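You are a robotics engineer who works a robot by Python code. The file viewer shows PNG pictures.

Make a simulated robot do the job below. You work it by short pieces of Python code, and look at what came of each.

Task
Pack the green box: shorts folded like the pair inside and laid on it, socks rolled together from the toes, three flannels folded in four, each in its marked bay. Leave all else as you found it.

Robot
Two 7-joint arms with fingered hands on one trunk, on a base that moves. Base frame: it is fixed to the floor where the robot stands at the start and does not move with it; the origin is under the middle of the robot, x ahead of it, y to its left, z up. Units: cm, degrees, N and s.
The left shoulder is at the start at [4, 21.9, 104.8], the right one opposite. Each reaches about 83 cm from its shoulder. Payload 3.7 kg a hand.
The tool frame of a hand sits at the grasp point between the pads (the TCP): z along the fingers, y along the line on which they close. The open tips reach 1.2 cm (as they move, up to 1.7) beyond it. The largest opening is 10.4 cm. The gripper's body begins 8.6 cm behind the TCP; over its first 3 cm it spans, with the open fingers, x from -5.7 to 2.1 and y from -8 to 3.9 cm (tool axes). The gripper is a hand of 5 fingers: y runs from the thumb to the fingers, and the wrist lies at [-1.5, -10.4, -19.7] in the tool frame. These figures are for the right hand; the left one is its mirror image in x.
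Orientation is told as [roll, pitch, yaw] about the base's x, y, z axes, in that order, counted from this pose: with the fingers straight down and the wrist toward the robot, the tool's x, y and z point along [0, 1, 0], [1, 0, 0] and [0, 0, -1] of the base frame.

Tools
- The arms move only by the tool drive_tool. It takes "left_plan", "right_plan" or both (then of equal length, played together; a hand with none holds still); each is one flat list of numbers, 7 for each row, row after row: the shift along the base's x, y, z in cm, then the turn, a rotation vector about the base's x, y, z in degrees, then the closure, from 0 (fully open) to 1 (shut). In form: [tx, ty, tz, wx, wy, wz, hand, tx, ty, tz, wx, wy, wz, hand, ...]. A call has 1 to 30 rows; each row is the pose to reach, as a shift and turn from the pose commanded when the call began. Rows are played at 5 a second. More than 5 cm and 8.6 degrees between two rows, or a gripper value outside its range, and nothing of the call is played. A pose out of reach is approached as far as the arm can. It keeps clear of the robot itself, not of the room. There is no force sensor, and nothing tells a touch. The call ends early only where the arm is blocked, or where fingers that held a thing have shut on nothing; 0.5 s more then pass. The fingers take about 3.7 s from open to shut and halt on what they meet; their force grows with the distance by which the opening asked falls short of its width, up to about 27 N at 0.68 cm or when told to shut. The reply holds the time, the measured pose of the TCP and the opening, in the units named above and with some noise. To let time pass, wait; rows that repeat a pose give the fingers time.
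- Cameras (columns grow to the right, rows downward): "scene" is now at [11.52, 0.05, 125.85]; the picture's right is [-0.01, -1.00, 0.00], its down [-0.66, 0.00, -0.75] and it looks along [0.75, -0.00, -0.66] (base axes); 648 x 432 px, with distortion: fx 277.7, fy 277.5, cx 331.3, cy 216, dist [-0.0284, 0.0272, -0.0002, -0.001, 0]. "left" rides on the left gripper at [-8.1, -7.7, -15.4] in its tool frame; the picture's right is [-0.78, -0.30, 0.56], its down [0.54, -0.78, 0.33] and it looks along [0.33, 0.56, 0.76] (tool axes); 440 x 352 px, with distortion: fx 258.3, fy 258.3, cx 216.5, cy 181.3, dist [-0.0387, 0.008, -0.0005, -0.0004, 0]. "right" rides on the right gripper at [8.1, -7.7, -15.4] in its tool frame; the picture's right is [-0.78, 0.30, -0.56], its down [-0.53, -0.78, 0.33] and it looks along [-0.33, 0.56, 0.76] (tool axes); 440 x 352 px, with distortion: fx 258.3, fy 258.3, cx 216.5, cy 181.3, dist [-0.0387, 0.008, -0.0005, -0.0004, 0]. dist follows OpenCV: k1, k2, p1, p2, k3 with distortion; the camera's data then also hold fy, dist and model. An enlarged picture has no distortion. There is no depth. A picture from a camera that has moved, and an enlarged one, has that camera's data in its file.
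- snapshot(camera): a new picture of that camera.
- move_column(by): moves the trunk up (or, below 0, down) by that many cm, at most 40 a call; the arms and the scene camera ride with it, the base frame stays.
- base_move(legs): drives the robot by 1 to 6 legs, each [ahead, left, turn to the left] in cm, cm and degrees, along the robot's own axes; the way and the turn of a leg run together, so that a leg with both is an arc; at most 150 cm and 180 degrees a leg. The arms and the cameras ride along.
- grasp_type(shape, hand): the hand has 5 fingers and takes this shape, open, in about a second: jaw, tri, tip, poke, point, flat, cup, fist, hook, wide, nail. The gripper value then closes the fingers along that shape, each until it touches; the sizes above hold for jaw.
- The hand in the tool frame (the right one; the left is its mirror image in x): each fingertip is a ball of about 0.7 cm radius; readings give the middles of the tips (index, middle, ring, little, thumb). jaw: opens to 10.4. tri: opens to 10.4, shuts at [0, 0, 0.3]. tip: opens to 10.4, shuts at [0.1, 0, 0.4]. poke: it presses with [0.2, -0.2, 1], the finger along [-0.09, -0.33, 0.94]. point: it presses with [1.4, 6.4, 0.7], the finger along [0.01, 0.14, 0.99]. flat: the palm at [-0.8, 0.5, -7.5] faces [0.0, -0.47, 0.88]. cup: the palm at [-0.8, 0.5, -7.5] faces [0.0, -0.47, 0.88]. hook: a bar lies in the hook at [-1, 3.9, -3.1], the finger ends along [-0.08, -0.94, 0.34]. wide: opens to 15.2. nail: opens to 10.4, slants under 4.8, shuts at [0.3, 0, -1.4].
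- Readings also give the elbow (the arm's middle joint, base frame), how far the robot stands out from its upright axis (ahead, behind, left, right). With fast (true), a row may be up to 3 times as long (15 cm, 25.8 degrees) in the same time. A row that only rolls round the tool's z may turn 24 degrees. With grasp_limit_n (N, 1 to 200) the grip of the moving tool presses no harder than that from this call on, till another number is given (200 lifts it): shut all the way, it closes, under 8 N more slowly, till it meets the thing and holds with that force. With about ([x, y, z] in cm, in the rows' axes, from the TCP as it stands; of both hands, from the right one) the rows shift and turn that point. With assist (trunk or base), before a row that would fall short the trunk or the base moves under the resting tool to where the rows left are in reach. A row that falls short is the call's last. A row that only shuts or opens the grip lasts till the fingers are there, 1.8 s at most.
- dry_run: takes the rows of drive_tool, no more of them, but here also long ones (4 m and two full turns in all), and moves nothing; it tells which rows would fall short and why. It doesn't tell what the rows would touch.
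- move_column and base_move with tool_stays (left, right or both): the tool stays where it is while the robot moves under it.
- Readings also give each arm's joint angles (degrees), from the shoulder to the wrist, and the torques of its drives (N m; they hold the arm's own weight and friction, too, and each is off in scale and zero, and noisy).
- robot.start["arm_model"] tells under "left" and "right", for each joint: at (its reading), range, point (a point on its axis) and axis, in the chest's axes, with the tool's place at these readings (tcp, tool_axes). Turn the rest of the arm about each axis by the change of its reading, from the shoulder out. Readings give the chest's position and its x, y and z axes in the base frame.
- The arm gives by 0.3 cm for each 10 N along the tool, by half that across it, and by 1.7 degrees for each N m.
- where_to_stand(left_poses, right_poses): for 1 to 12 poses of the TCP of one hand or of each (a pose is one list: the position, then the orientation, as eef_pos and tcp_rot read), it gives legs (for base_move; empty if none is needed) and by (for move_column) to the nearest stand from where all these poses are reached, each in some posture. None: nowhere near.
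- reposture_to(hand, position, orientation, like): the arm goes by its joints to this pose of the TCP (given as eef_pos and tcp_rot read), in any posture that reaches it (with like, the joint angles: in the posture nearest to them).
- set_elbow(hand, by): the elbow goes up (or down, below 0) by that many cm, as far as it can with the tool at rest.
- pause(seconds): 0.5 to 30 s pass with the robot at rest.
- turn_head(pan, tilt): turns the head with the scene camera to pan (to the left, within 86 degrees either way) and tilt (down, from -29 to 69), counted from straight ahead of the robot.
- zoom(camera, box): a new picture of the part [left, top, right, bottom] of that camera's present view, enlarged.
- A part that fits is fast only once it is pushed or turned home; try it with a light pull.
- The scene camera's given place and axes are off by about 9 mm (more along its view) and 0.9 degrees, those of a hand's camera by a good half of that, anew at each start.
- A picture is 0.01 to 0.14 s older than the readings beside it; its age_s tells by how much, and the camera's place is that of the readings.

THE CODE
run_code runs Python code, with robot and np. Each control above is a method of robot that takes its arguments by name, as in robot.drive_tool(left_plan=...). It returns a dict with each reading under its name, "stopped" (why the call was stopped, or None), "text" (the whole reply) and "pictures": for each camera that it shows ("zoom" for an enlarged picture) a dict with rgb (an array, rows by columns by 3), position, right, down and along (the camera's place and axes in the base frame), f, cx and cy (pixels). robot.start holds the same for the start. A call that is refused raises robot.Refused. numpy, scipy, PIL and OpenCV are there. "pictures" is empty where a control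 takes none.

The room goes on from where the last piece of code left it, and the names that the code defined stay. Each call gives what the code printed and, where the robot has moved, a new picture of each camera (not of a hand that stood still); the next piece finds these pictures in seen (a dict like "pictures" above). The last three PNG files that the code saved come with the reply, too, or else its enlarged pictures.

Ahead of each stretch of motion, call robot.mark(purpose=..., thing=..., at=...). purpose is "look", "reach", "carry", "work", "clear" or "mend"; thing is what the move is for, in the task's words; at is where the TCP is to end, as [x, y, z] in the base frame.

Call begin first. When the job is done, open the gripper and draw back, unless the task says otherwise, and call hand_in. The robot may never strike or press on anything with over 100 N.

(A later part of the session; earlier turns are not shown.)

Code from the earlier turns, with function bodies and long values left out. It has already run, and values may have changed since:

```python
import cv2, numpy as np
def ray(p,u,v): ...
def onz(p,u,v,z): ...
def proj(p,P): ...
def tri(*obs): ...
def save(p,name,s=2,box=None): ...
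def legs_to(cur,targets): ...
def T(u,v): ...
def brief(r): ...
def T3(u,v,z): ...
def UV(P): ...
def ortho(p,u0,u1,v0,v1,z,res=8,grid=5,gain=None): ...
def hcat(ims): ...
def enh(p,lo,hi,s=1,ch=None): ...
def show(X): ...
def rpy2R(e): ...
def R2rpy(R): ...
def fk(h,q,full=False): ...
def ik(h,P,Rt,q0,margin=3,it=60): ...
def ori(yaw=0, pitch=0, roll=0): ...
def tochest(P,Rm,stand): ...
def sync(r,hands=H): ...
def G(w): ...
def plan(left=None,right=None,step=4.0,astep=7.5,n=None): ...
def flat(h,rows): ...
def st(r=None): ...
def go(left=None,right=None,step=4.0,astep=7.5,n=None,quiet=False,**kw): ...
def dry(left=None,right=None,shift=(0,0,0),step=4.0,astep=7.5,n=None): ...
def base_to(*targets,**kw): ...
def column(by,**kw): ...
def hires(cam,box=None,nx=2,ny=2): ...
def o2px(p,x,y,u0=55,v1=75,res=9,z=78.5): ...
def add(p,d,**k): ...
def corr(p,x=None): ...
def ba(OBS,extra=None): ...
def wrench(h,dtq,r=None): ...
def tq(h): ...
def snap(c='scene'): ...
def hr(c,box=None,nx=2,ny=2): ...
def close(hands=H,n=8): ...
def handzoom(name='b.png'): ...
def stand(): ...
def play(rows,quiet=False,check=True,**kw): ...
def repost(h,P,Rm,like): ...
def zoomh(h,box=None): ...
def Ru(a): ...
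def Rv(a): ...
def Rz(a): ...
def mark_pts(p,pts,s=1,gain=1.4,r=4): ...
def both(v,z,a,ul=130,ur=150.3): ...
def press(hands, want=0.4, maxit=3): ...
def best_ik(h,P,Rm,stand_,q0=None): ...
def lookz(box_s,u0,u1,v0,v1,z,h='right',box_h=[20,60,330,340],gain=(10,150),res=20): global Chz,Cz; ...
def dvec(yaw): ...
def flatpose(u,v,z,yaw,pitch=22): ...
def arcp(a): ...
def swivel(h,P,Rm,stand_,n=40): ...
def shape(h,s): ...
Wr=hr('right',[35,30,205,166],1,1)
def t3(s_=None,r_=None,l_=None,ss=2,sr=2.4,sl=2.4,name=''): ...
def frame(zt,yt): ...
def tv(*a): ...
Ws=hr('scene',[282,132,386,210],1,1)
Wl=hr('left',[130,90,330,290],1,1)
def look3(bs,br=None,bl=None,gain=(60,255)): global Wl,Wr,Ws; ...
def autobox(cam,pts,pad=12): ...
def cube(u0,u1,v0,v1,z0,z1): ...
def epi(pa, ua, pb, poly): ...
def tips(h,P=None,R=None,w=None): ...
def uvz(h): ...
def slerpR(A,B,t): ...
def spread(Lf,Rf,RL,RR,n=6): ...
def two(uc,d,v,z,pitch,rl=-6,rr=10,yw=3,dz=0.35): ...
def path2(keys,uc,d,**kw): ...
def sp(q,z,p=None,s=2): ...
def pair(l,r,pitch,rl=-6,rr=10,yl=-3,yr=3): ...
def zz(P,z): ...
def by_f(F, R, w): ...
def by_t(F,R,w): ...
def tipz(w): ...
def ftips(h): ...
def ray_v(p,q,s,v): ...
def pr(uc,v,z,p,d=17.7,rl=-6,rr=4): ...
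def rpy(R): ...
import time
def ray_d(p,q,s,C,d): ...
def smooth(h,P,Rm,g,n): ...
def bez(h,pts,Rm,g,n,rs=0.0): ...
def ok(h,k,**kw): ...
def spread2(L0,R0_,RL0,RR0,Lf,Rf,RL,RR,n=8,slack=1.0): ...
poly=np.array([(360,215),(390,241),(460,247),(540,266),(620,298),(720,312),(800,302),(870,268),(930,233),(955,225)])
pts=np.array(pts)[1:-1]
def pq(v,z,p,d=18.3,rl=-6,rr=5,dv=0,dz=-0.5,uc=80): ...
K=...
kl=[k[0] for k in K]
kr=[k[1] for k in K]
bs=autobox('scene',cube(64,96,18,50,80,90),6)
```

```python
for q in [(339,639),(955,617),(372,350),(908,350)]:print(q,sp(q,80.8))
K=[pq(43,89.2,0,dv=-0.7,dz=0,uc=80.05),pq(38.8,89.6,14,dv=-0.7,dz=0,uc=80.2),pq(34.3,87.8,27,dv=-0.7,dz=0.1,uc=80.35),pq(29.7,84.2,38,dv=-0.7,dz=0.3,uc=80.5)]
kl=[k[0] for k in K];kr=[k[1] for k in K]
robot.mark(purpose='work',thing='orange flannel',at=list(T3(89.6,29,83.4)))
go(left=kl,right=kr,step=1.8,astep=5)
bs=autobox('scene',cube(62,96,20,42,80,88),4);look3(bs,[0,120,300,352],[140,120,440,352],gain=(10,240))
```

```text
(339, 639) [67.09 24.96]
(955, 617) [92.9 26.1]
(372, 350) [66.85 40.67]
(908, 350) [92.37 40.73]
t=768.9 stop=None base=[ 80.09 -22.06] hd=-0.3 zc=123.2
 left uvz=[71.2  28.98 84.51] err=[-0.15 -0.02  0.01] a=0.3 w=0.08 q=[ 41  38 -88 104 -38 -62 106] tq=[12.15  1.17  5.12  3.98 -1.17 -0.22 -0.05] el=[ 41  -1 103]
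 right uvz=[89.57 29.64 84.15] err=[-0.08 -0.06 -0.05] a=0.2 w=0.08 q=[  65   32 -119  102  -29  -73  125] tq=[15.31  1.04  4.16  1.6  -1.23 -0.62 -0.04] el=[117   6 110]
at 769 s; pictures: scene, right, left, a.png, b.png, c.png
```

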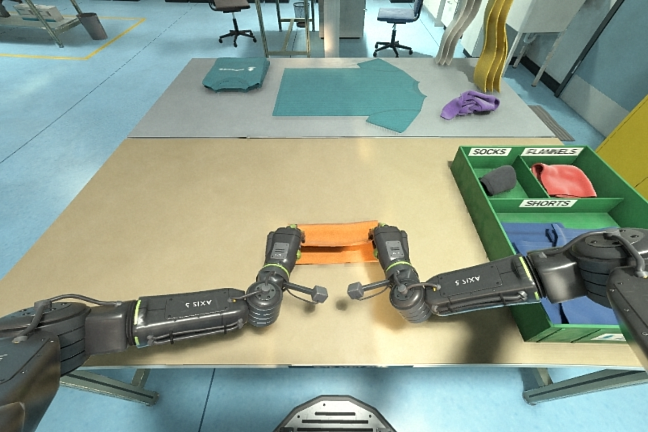

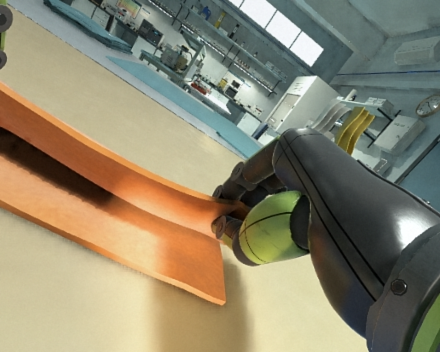

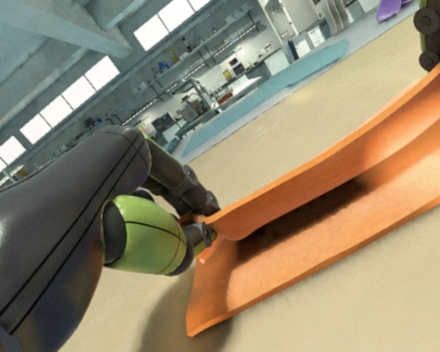

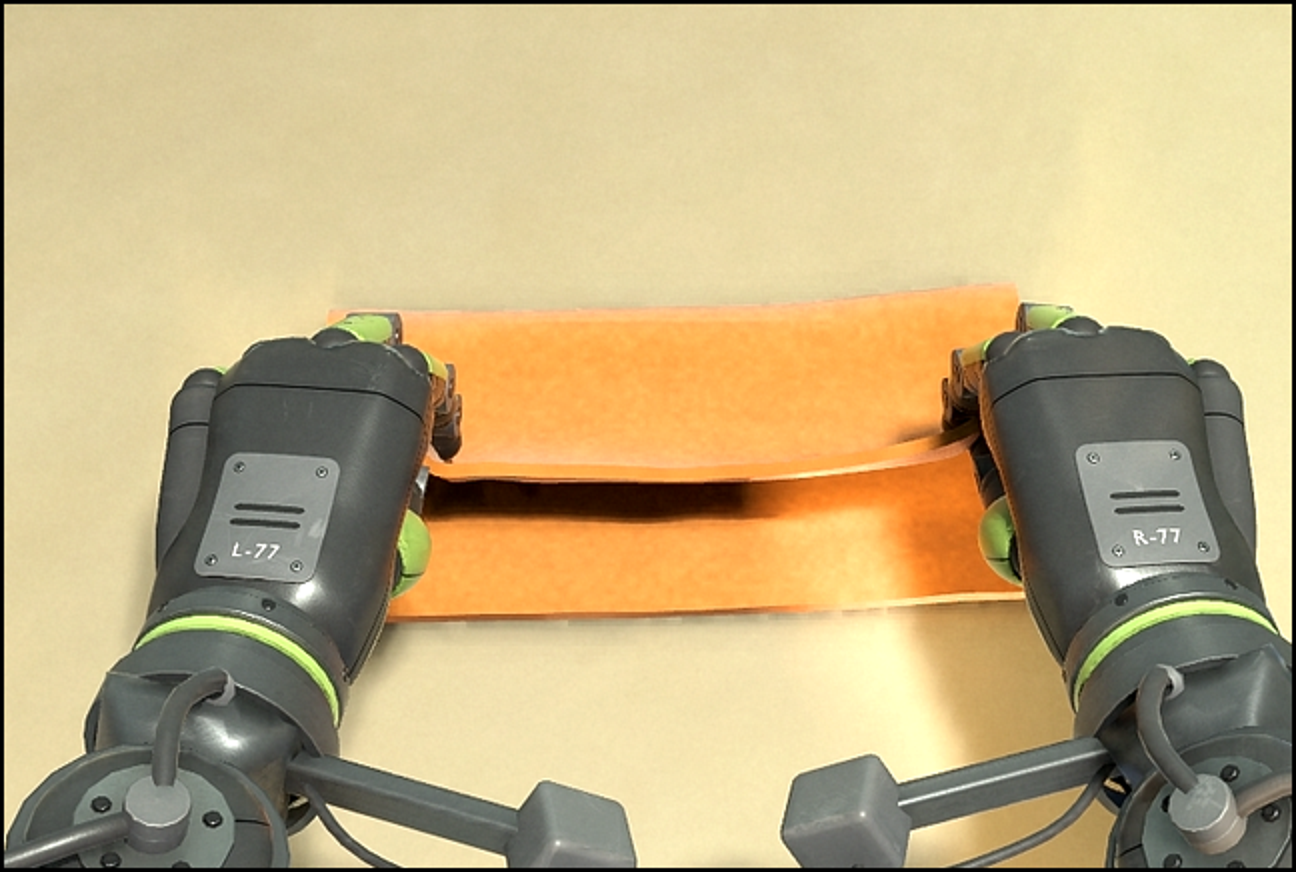

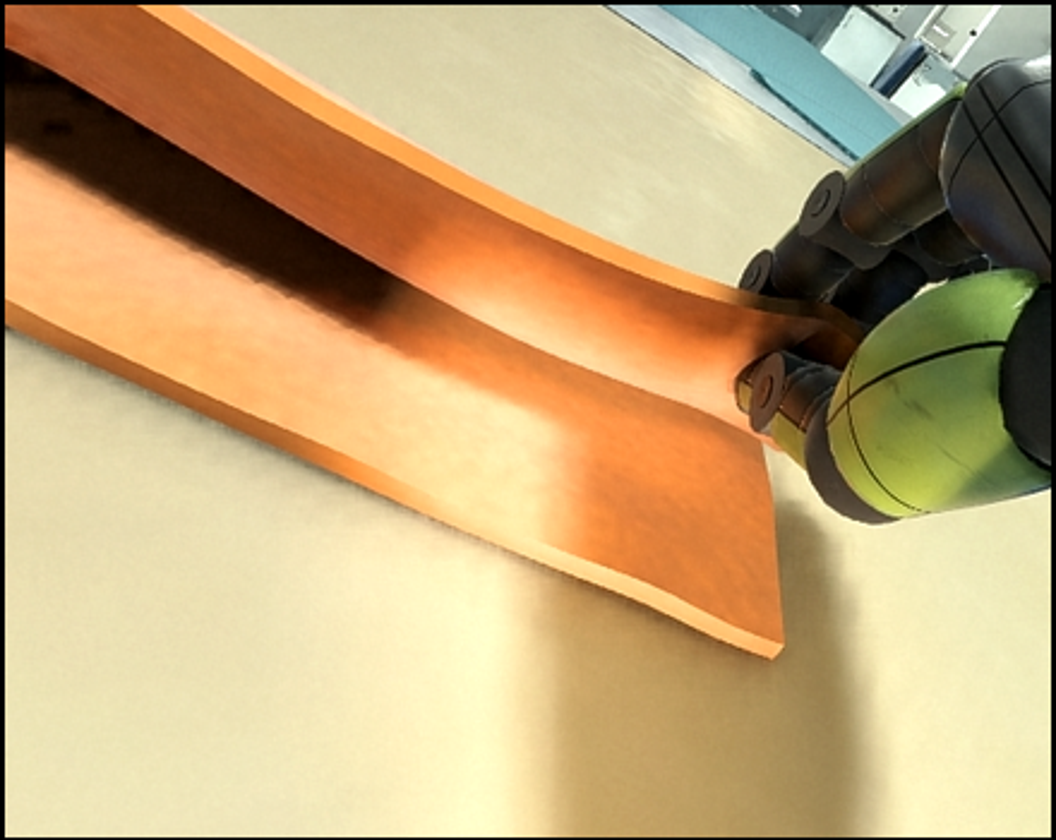

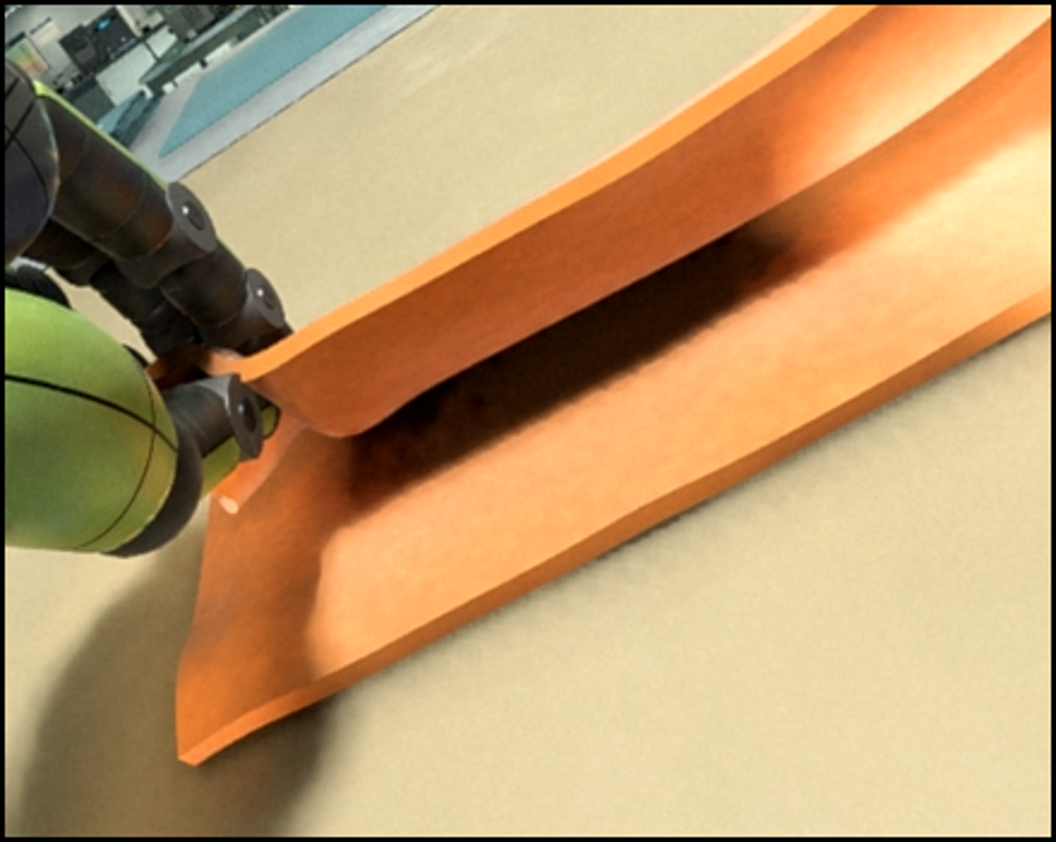

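```python
l,r=pq(28.7,83.35,40,dv=-0.65,dz=0.35,uc=80.55)
go(left=[l],right=[r],step=0.8,quiet=True)
robot.mark(purpose='clear',thing='orange flannel',at=list(T3(89.7,27.5,83.7)))
l,r=pq(28.0,83.75,40,dv=-0.65,dz=0.35,uc=80.55)
go(left=[(l[0],None,G(3.3))],right=[(r[0],None,G(3.3))],n=[6])
look3(bs,[100,140,300,330],[110,140,330,352],gain=(10,240))
print(ftips('left'));print(ftips('right'))
```

```text
t=771.2 stop=None base=[ 80.09 -22.06] hd=-0.3 zc=123.2
 left uvz=[71.22 27.31 84.17] err=[-0.18 -0.04  0.07] a=0.3 w=3.24 q=[ 38  38 -88 105 -43 -64 108] tq=[11.52  1.66  4.68  4.04 -1.09 -0.28  0.01] el=[ 40  -2 103]
 right uvz=[89.73 27.96 83.76] err=[ 0.03 -0.04  0.01] a=0.2 w=3.20 q=[  62   32 -120  103  -33  -77  126] tq=[15.31  1.53  4.01  1.97 -1.19 -0.59 -0.04] el=[118   6 109]
[[72.02 29.23 85.39]
 [70.29 29.42 85.18]
 [68.71 29.42 85.48]
 [66.93 29.07 86.42]
 [71.12 25.61 82.39]]
[[89.04 29.88 84.94]
 [90.59 30.14 84.88]
 [92.27 30.03 85.1 ]
 [94.08 29.65 86.06]
 [89.83 26.36 81.99]]
at 771 s; pictures: scene, right, left, a.png, b.png, c.png
```

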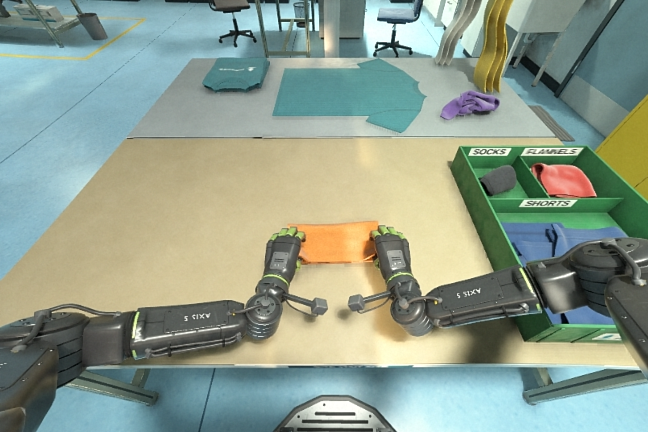

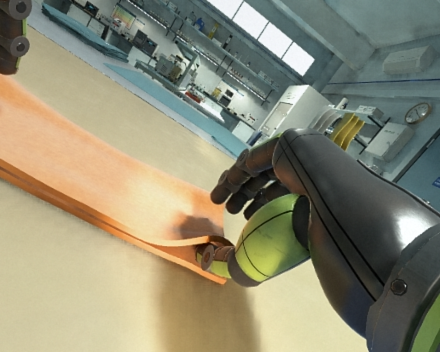

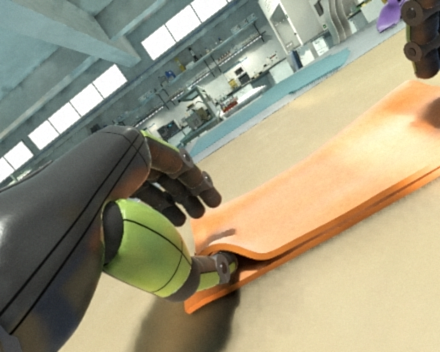

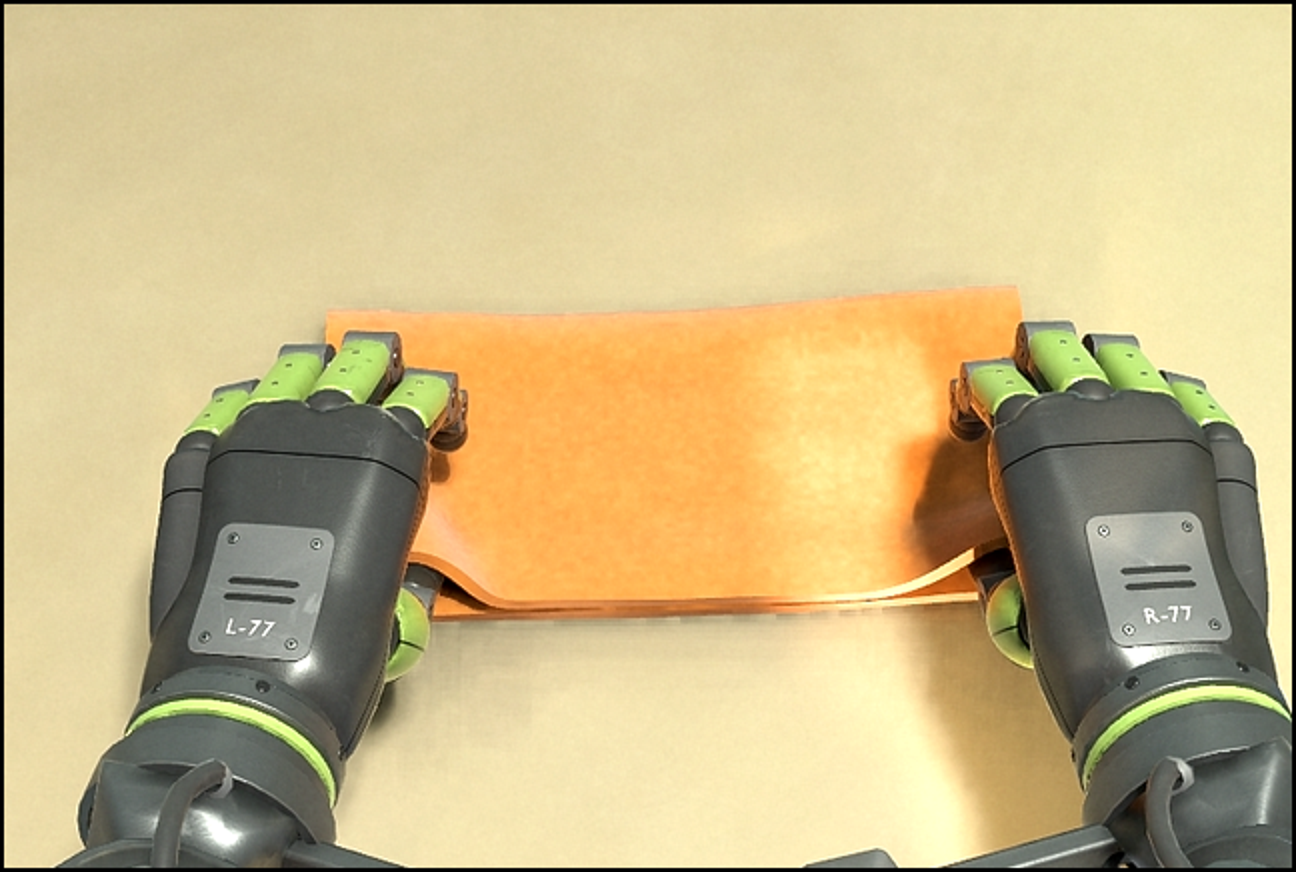

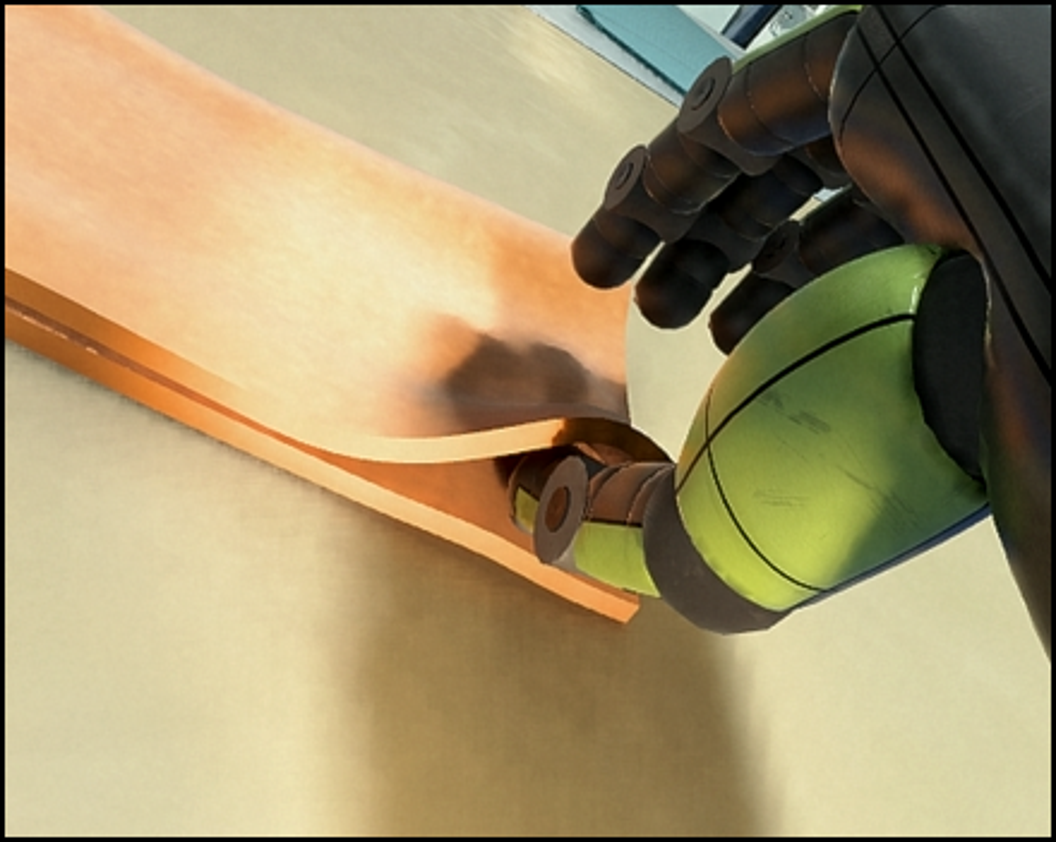

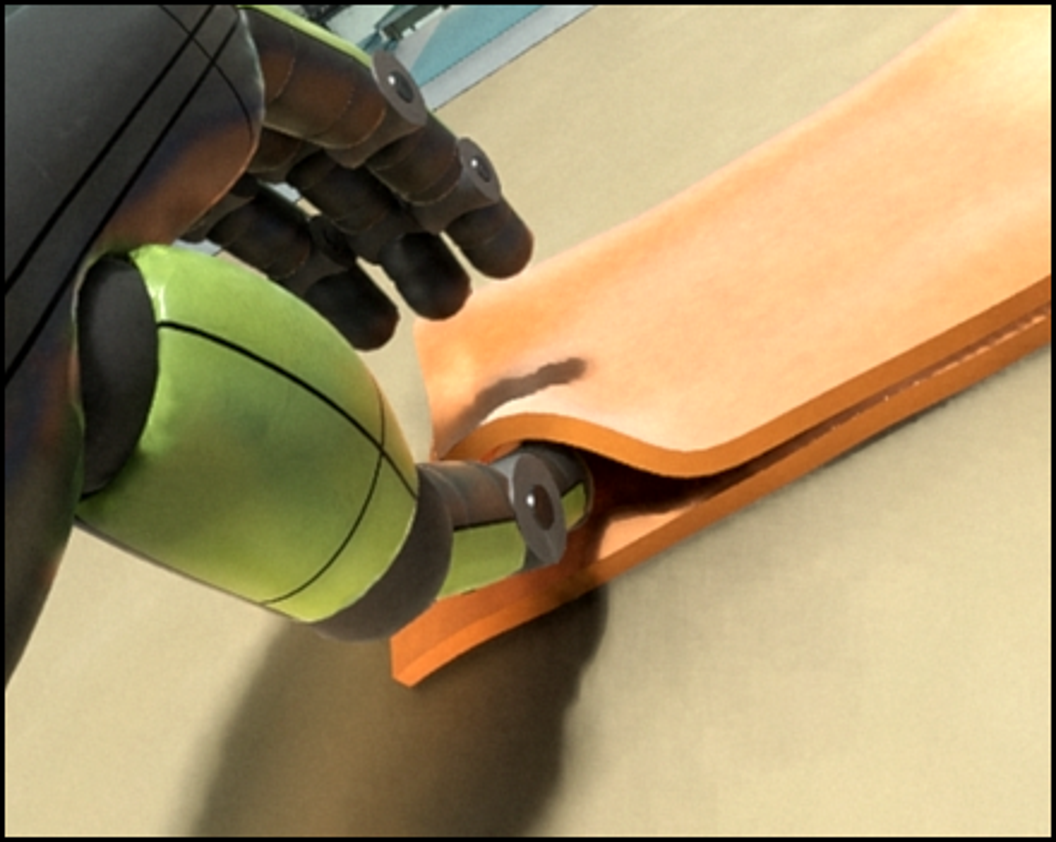

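```python
L,Rr=uvz('left'),uvz('right')
go(left=[(T3(70.8,24.2,84.1),None,None)],right=[(T3(90.3,24.9,83.8),None,None)],step=0.8)
look3(bs,[60,100,300,330],[110,100,380,352],gain=(10,240))
```

```text
t=772.7 stop=None base=[ 80.09 -22.06] hd=-0.3 zc=123.2
 left uvz=[70.68 24.17 84.13] err=[-0.12 -0.03  0.03] a=0.2 w=3.24 q=[ 35  40 -89 109 -46 -66 108] tq=[11.05  1.29  4.66  4.39 -1.06 -0.24 -0.01] el=[ 39  -4 102]
 right uvz=[90.33 24.87 83.77] err=[ 0.03 -0.03 -0.03] a=0.2 w=3.20 q=[  60   34 -122  108  -36  -81  125] tq=[14.3   0.97  3.79  1.82 -1.15 -0.5  -0.03] el=[119   5 109]
at 773 s; pictures: scene, right, left, a.png, b.png, c.png
```

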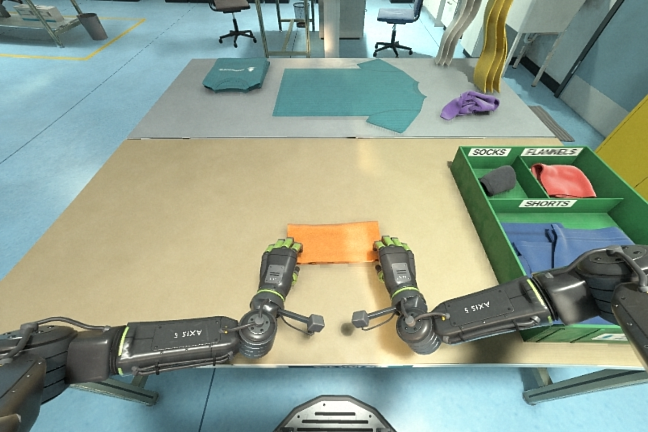

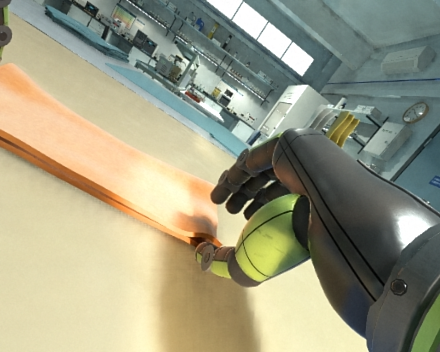

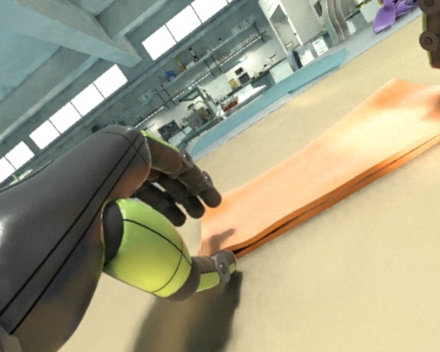

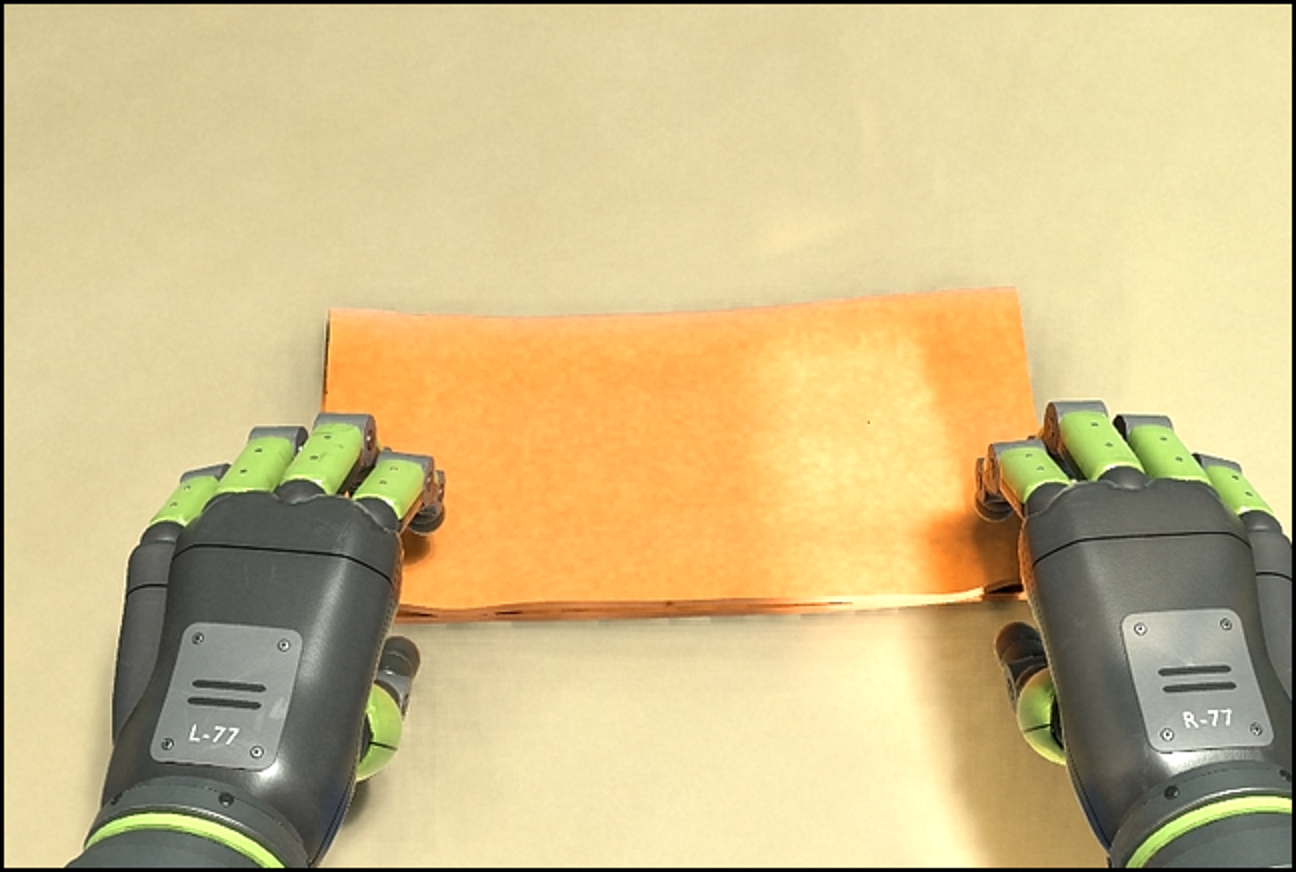

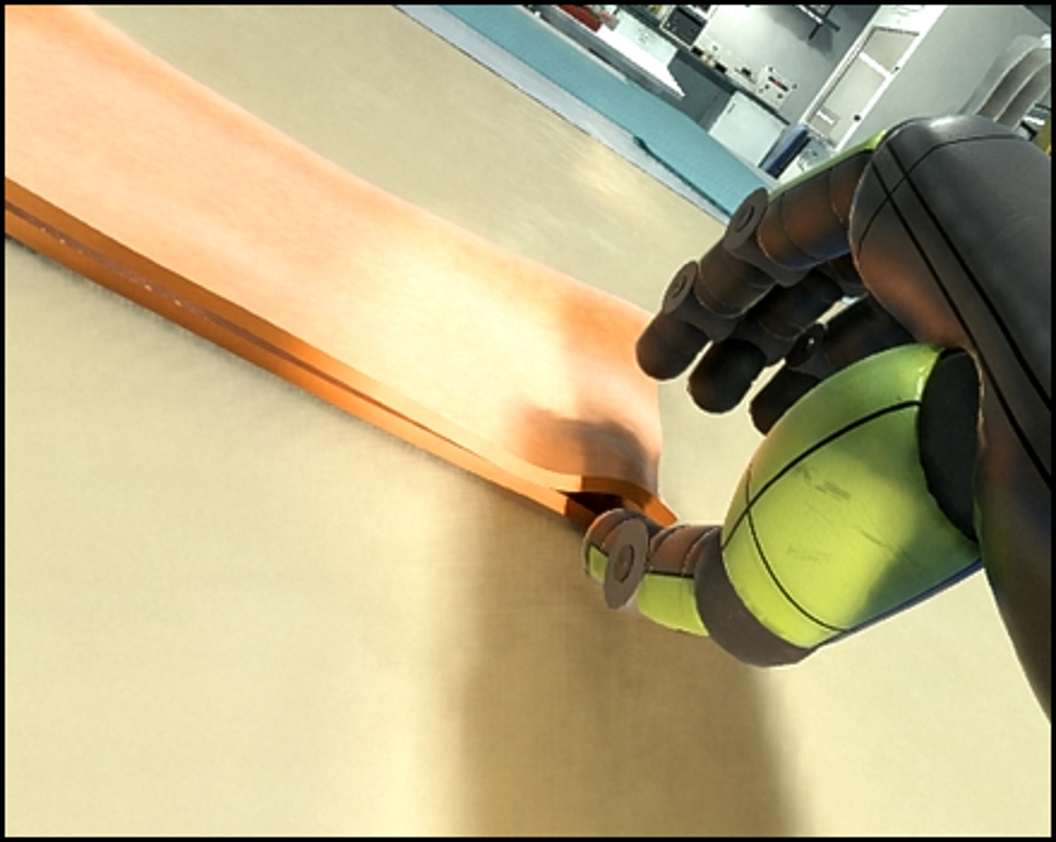

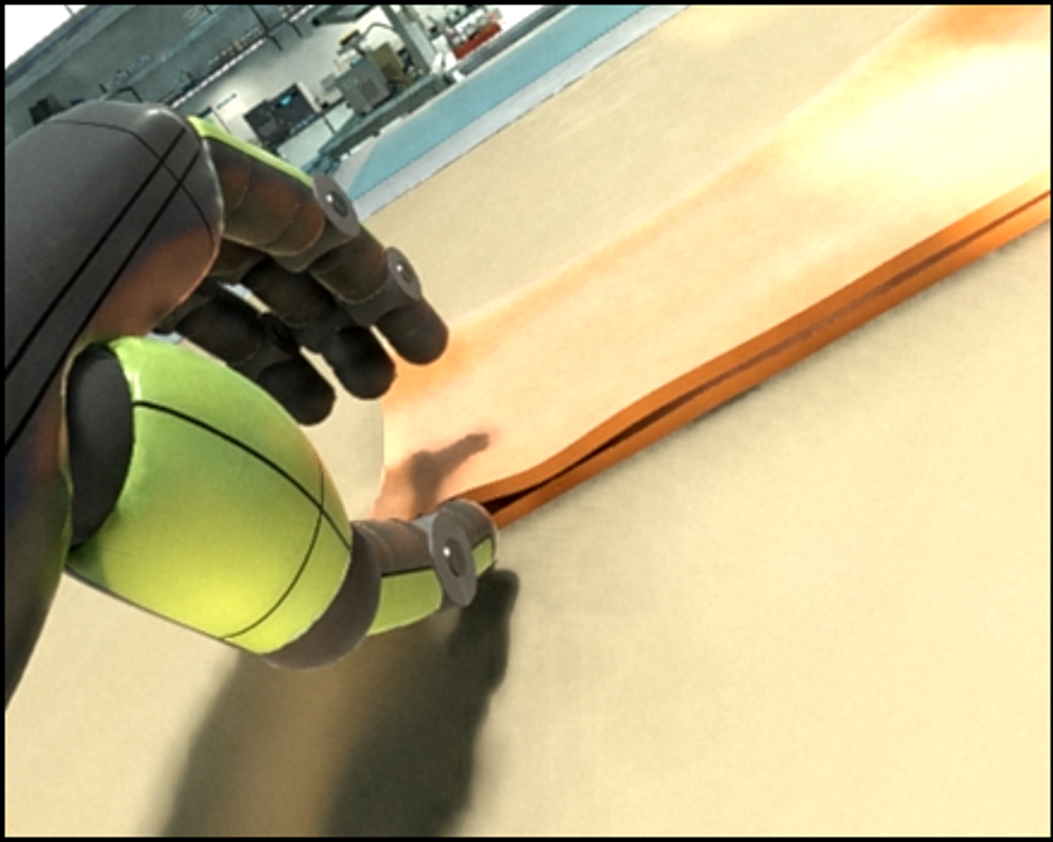

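```python
robot.mark(purpose='reach',thing='orange flannel',at=list(T3(79.3,30.8,81.8)))
kl=bez('left',[(68,21,90),(56,20,101)],ori(-15,20,-5),G(4),16,0.1)
kr=bez('right',[(90,24,95),(80,30,97),(79.3,30.8,89)],ori(92.5,0,0),G(7),16,0.05)
dry(left=kl,right=kr,step=4.9,astep=8.5)
```

```text
16 rows: every row is in reach
left fingertips at the last pose, as now bent (base frame): [[108.7, 8.6, 101.5], [107.2, 9.3, 101.4], [105.7, 9.9, 101.7], [104.0, 10.4, 102.7], [106.4, 4.6, 99.9]]
right fingertips at the last pose, as now bent (base frame): [[129.5, 13.8, 88.6], [129.5, 15.5, 88.6], [129.7, 17.1, 89.0], [129.6, 18.8, 90.2], [134.2, 14.0, 88.7]]
at 773 s; pictures: scene
```

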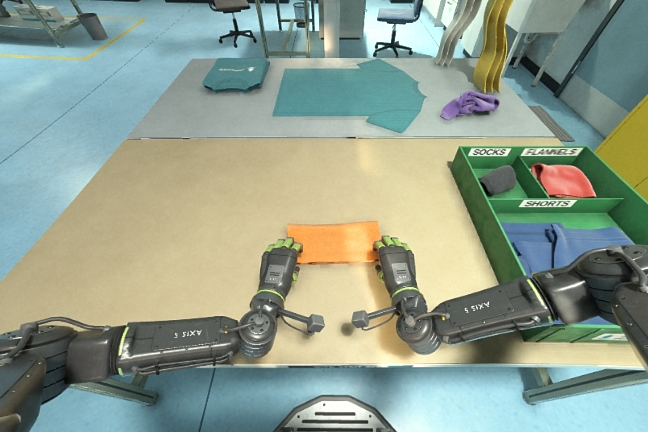

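```python
go(left=kl,right=kr,step=4.9,astep=8.5)
look3([275,205,395,285],[60,80,340,352],None,gain=(10,250))
print(ftips('right'))
```

```text
t=776.9 stop=None base=[ 80.09 -22.06] hd=-0.3 zc=123.2
 left uvz=[ 55.83  19.95 101.07] err=[-0.17 -0.05  0.07] a=0.3 w=4.02 q=[ 65  86 -82 138  27 -38  67] tq=[ 7.29  2.69  5.81  1.85 -0.69  0.4  -0.01] el=[ 27 -14 122]
 right uvz=[79.2  30.72 89.  ] err=[-0.1  -0.08  0.  ] a=0.2 w=6.98 q=[  96    8 -135   63  -13   39   97] tq=[21.54  1.11  3.83 -3.45  0.55 -0.06 -0.03] el=[105  13 125]
[[74.97 29.96 88.69]
 [74.95 31.61 88.54]
 [74.9  33.36 89.05]
 [74.47 34.69 90.26]
 [83.48 30.9  88.75]]
at 777 s; pictures: scene, right, left, a.png, b.png
```

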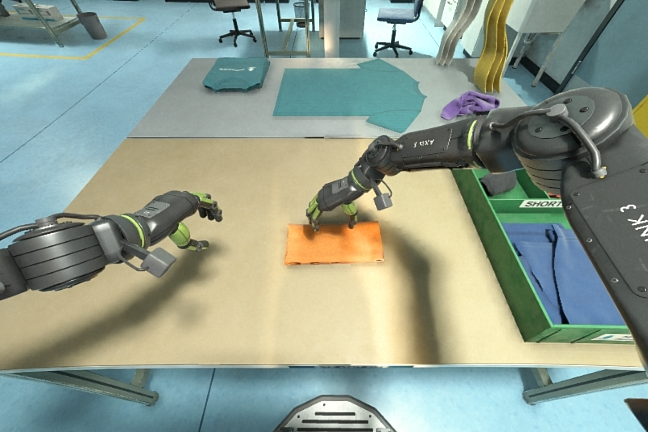

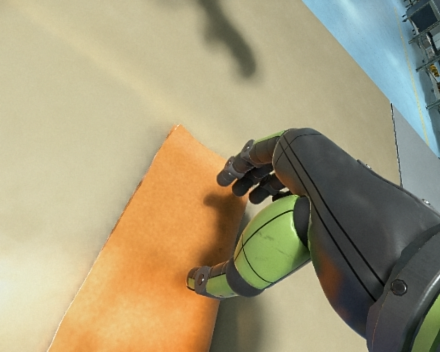

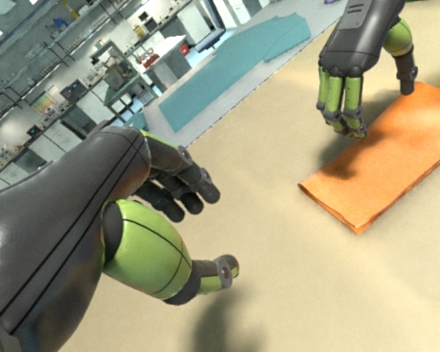

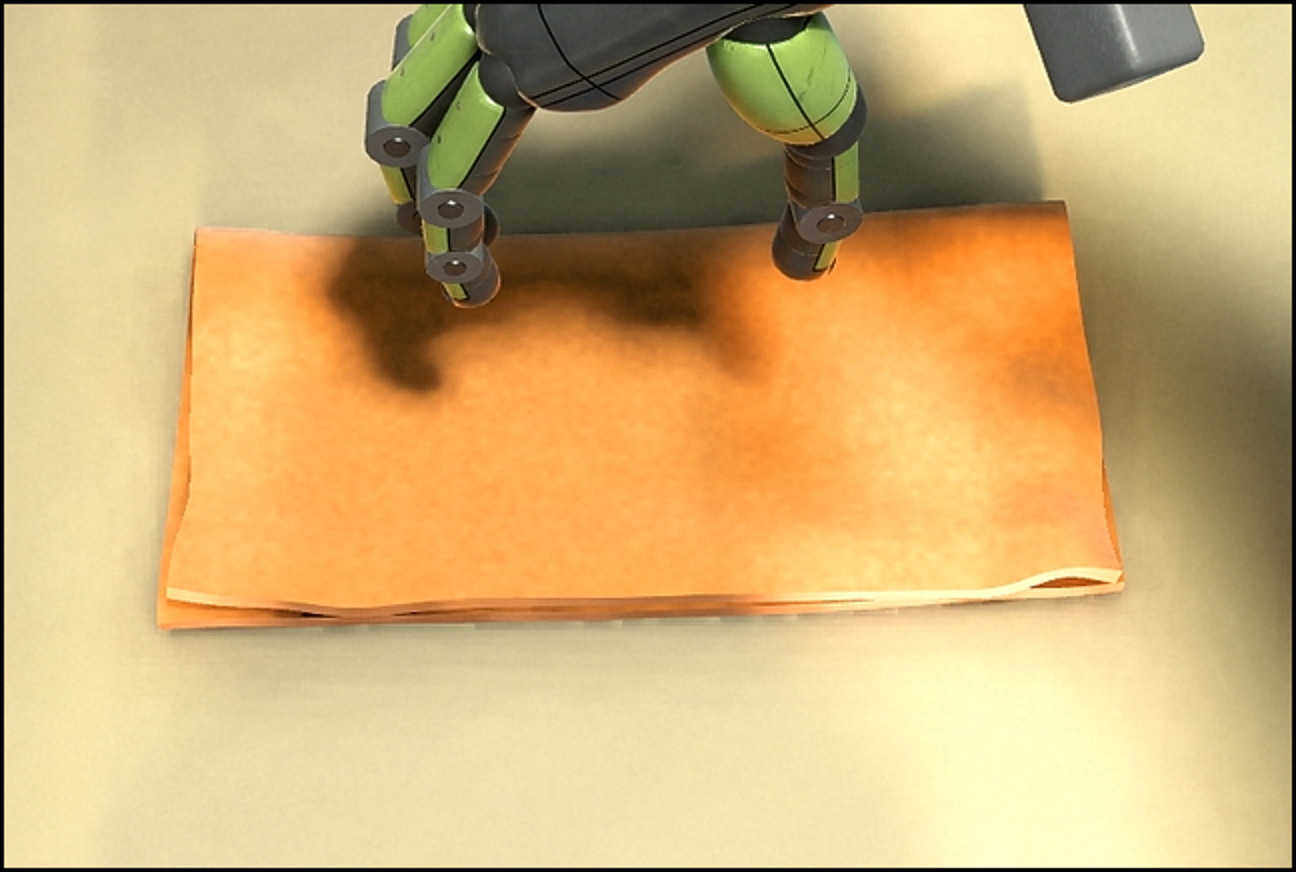

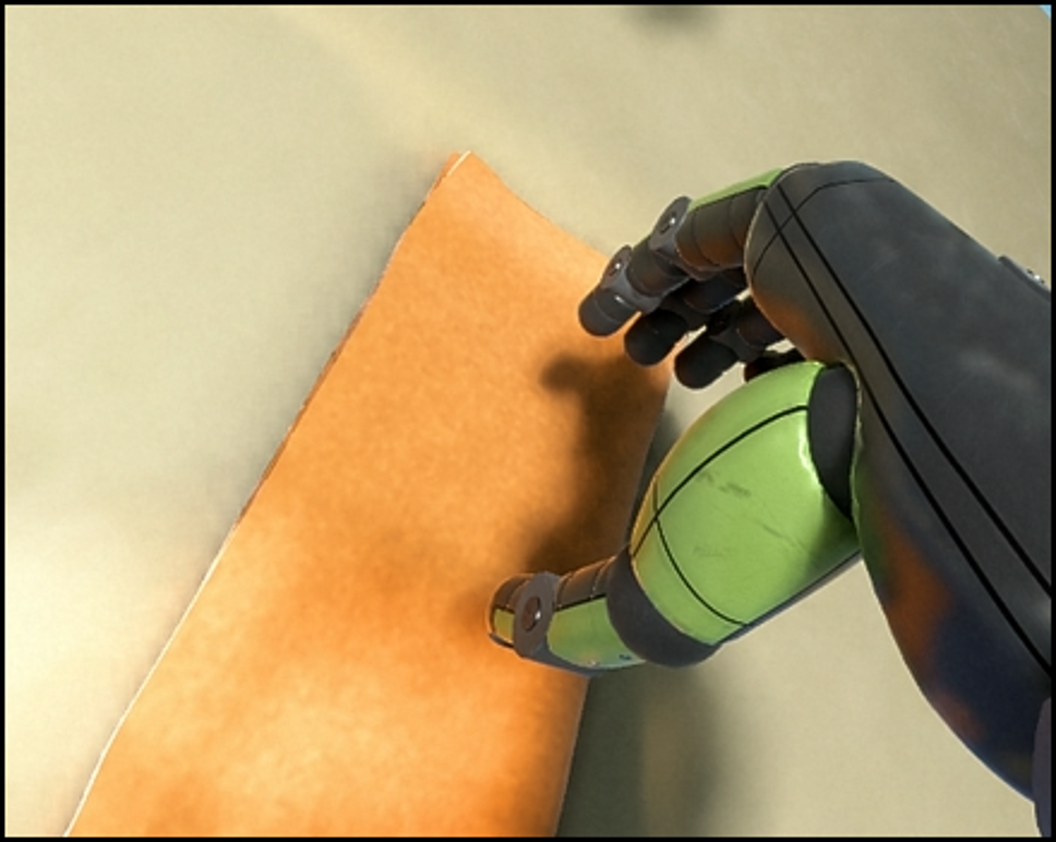

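```python
c=[sp((159,626),80.8),sp((1124,584),80.8),sp((196,230),82.0),sp((1065,203),82.0)]
print(c, (c[0]+c[1])/2,(c[2]+c[3])/2)
print('index',sp((472,279),88.69),'thumb',sp((802,252),88.75))
print('right cam corner',sp((453,155),80.7,Wr,2.4),sp((240,520),80.9,Wr,2.4),sp((70,830),80.9,Wr,2.4))
```

```text
[array([67.1 , 24.85]), array([92.95, 26.25]), array([66.9, 37.4]), array([92.48, 38.52])] [80.03 25.55] [79.69 37.96]
index [75.55 30.46] thumb [84.07 31.33]
right cam corner [66.64 25.02] [82.55 25.73] [90.14 26.29]
at 777 s; pictures: none, as the robot has not moved
```

```python
go(right=[(T3(78.95,29.95,83.5),None,None),(T3(78.95,29.95,81.75),None,None)],step=[2.8,0.9],quiet=True)
press(['right'],0.38)
robot.mark(purpose='work',thing='orange flannel',at=list(T3(79,30,98)))
print(close(['right'],12))
look3([275,205,395,285],[60,80,340,352],None,gain=(10,250))
```

```text
press {'right': (81.87, np.float64(0.3))}
t=783.7 stop=None base=[ 80.09 -22.07] hd=-0.3 zc=123.2
 left uvz=[ 55.85  19.94 101.09] err=[-0.15 -0.06  0.09] a=0.2 w=4.02 q=[ 65  86 -82 138  27 -38  67] tq=[ 7.83  2.58  5.93  1.3  -0.59  0.5  -0.07] el=[ 27 -14 122]
 right uvz=[78.76 29.93 81.9 ] err=[-0.19 -0.02  0.33] a=0.5 w=1.05 q=[  81    9 -123   55  -31   39  100] tq=[18.33  0.23  2.81 -2.32 -0.23 -0.27 -0.09] el=[105  13 117]
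True
at 784 s; pictures: scene, right, a.png, b.png
```

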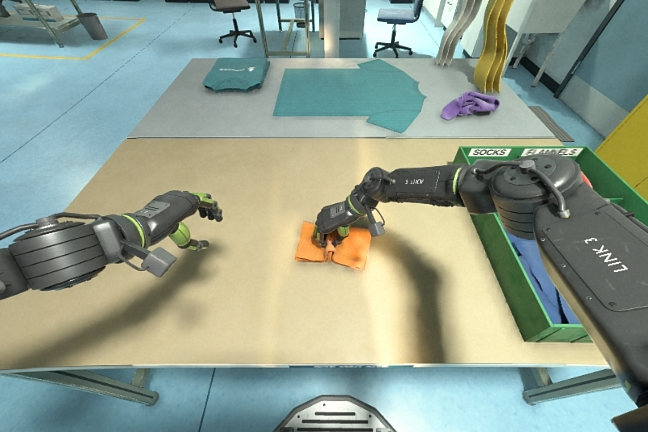

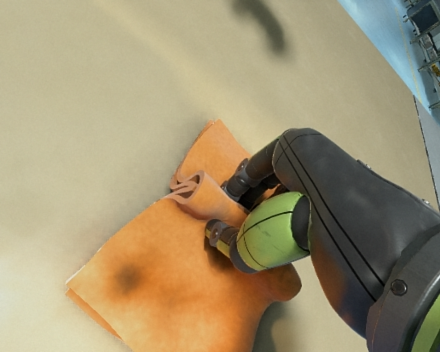

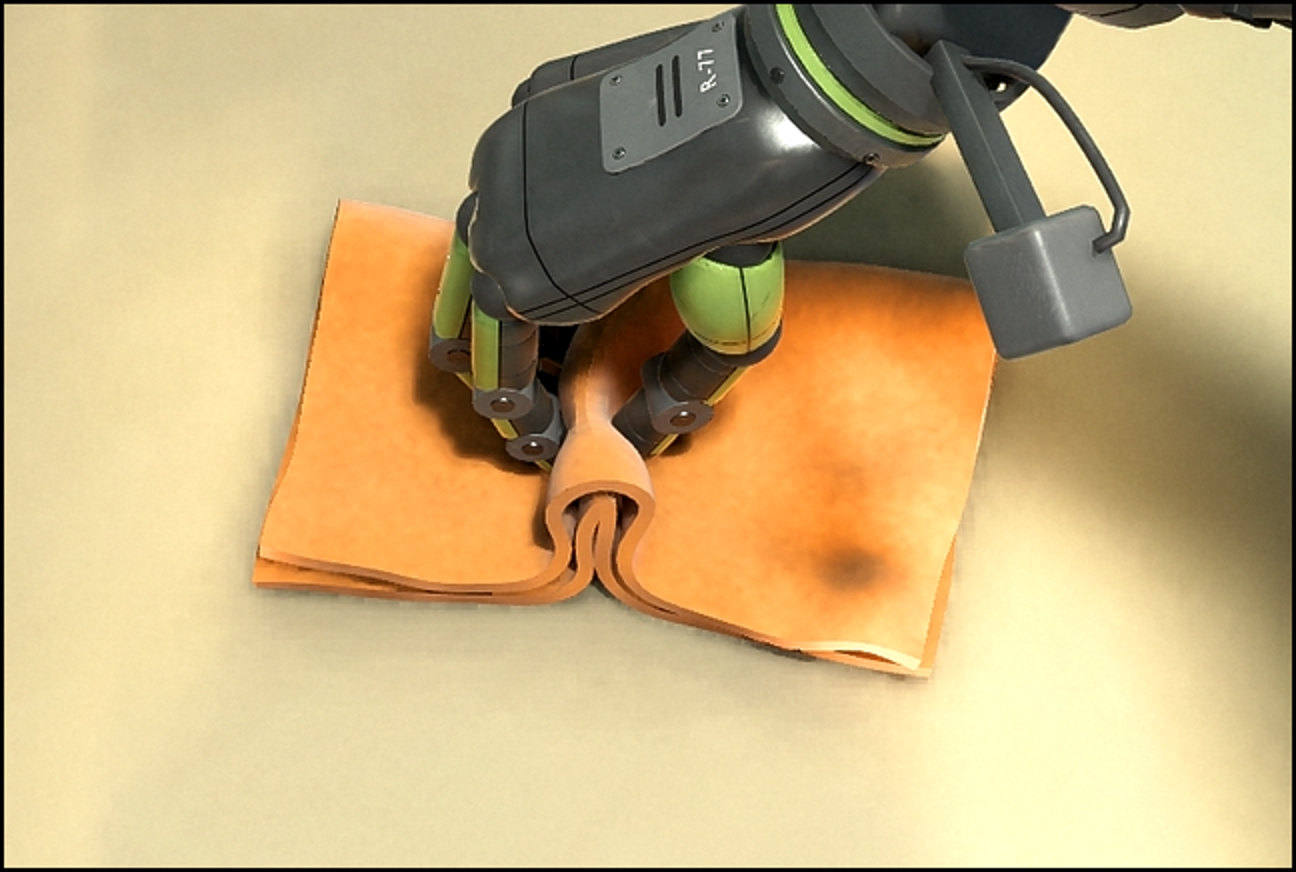

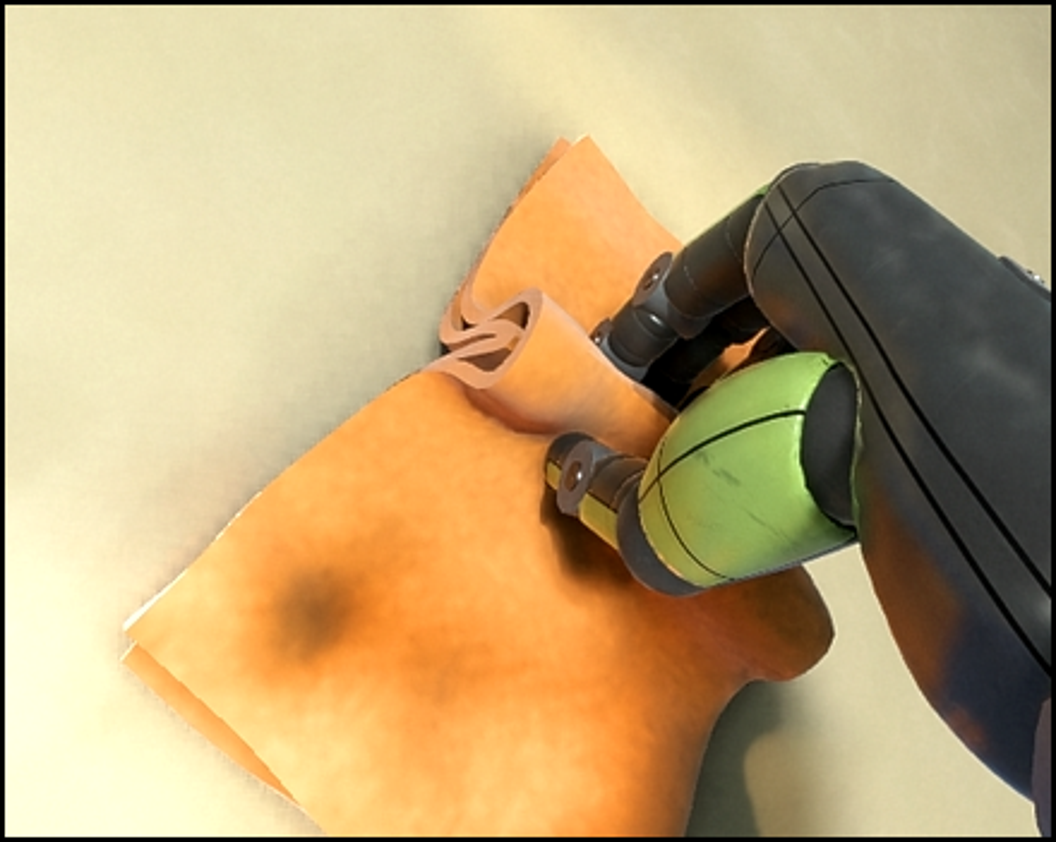

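```python
go(right=[(T3(79,30,98),None,None)],step=2.0,grasp_limit_n=14)
time.sleep(1.5)
look3([290,165,370,260],[60,130,300,352],[240,20,440,200],gain=(10,240))
```

```text
t=786.1 stop=None base=[ 80.09 -22.06] hd=-0.3 zc=123.2
 left uvz=[ 55.84  19.96 101.07] err=[-0.16 -0.04  0.07] a=0.2 w=4.02 q=[ 65  86 -82 138  27 -38  67] tq=[ 7.73  2.84  5.8   1.49 -0.54  0.45 -0.08] el=[ 27 -14 122]
 right uvz=[78.91 29.96 98.02] err=[-0.09 -0.04  0.02] a=0.2 w=0.90 q=[ 102   15 -122   72  -33   45  116] tq=[21.89  0.15  5.42 -3.    0.69 -0.23 -0.04] el=[109  12 128]
at 788 s; pictures: scene, right, a.png, b.png, c.png
```

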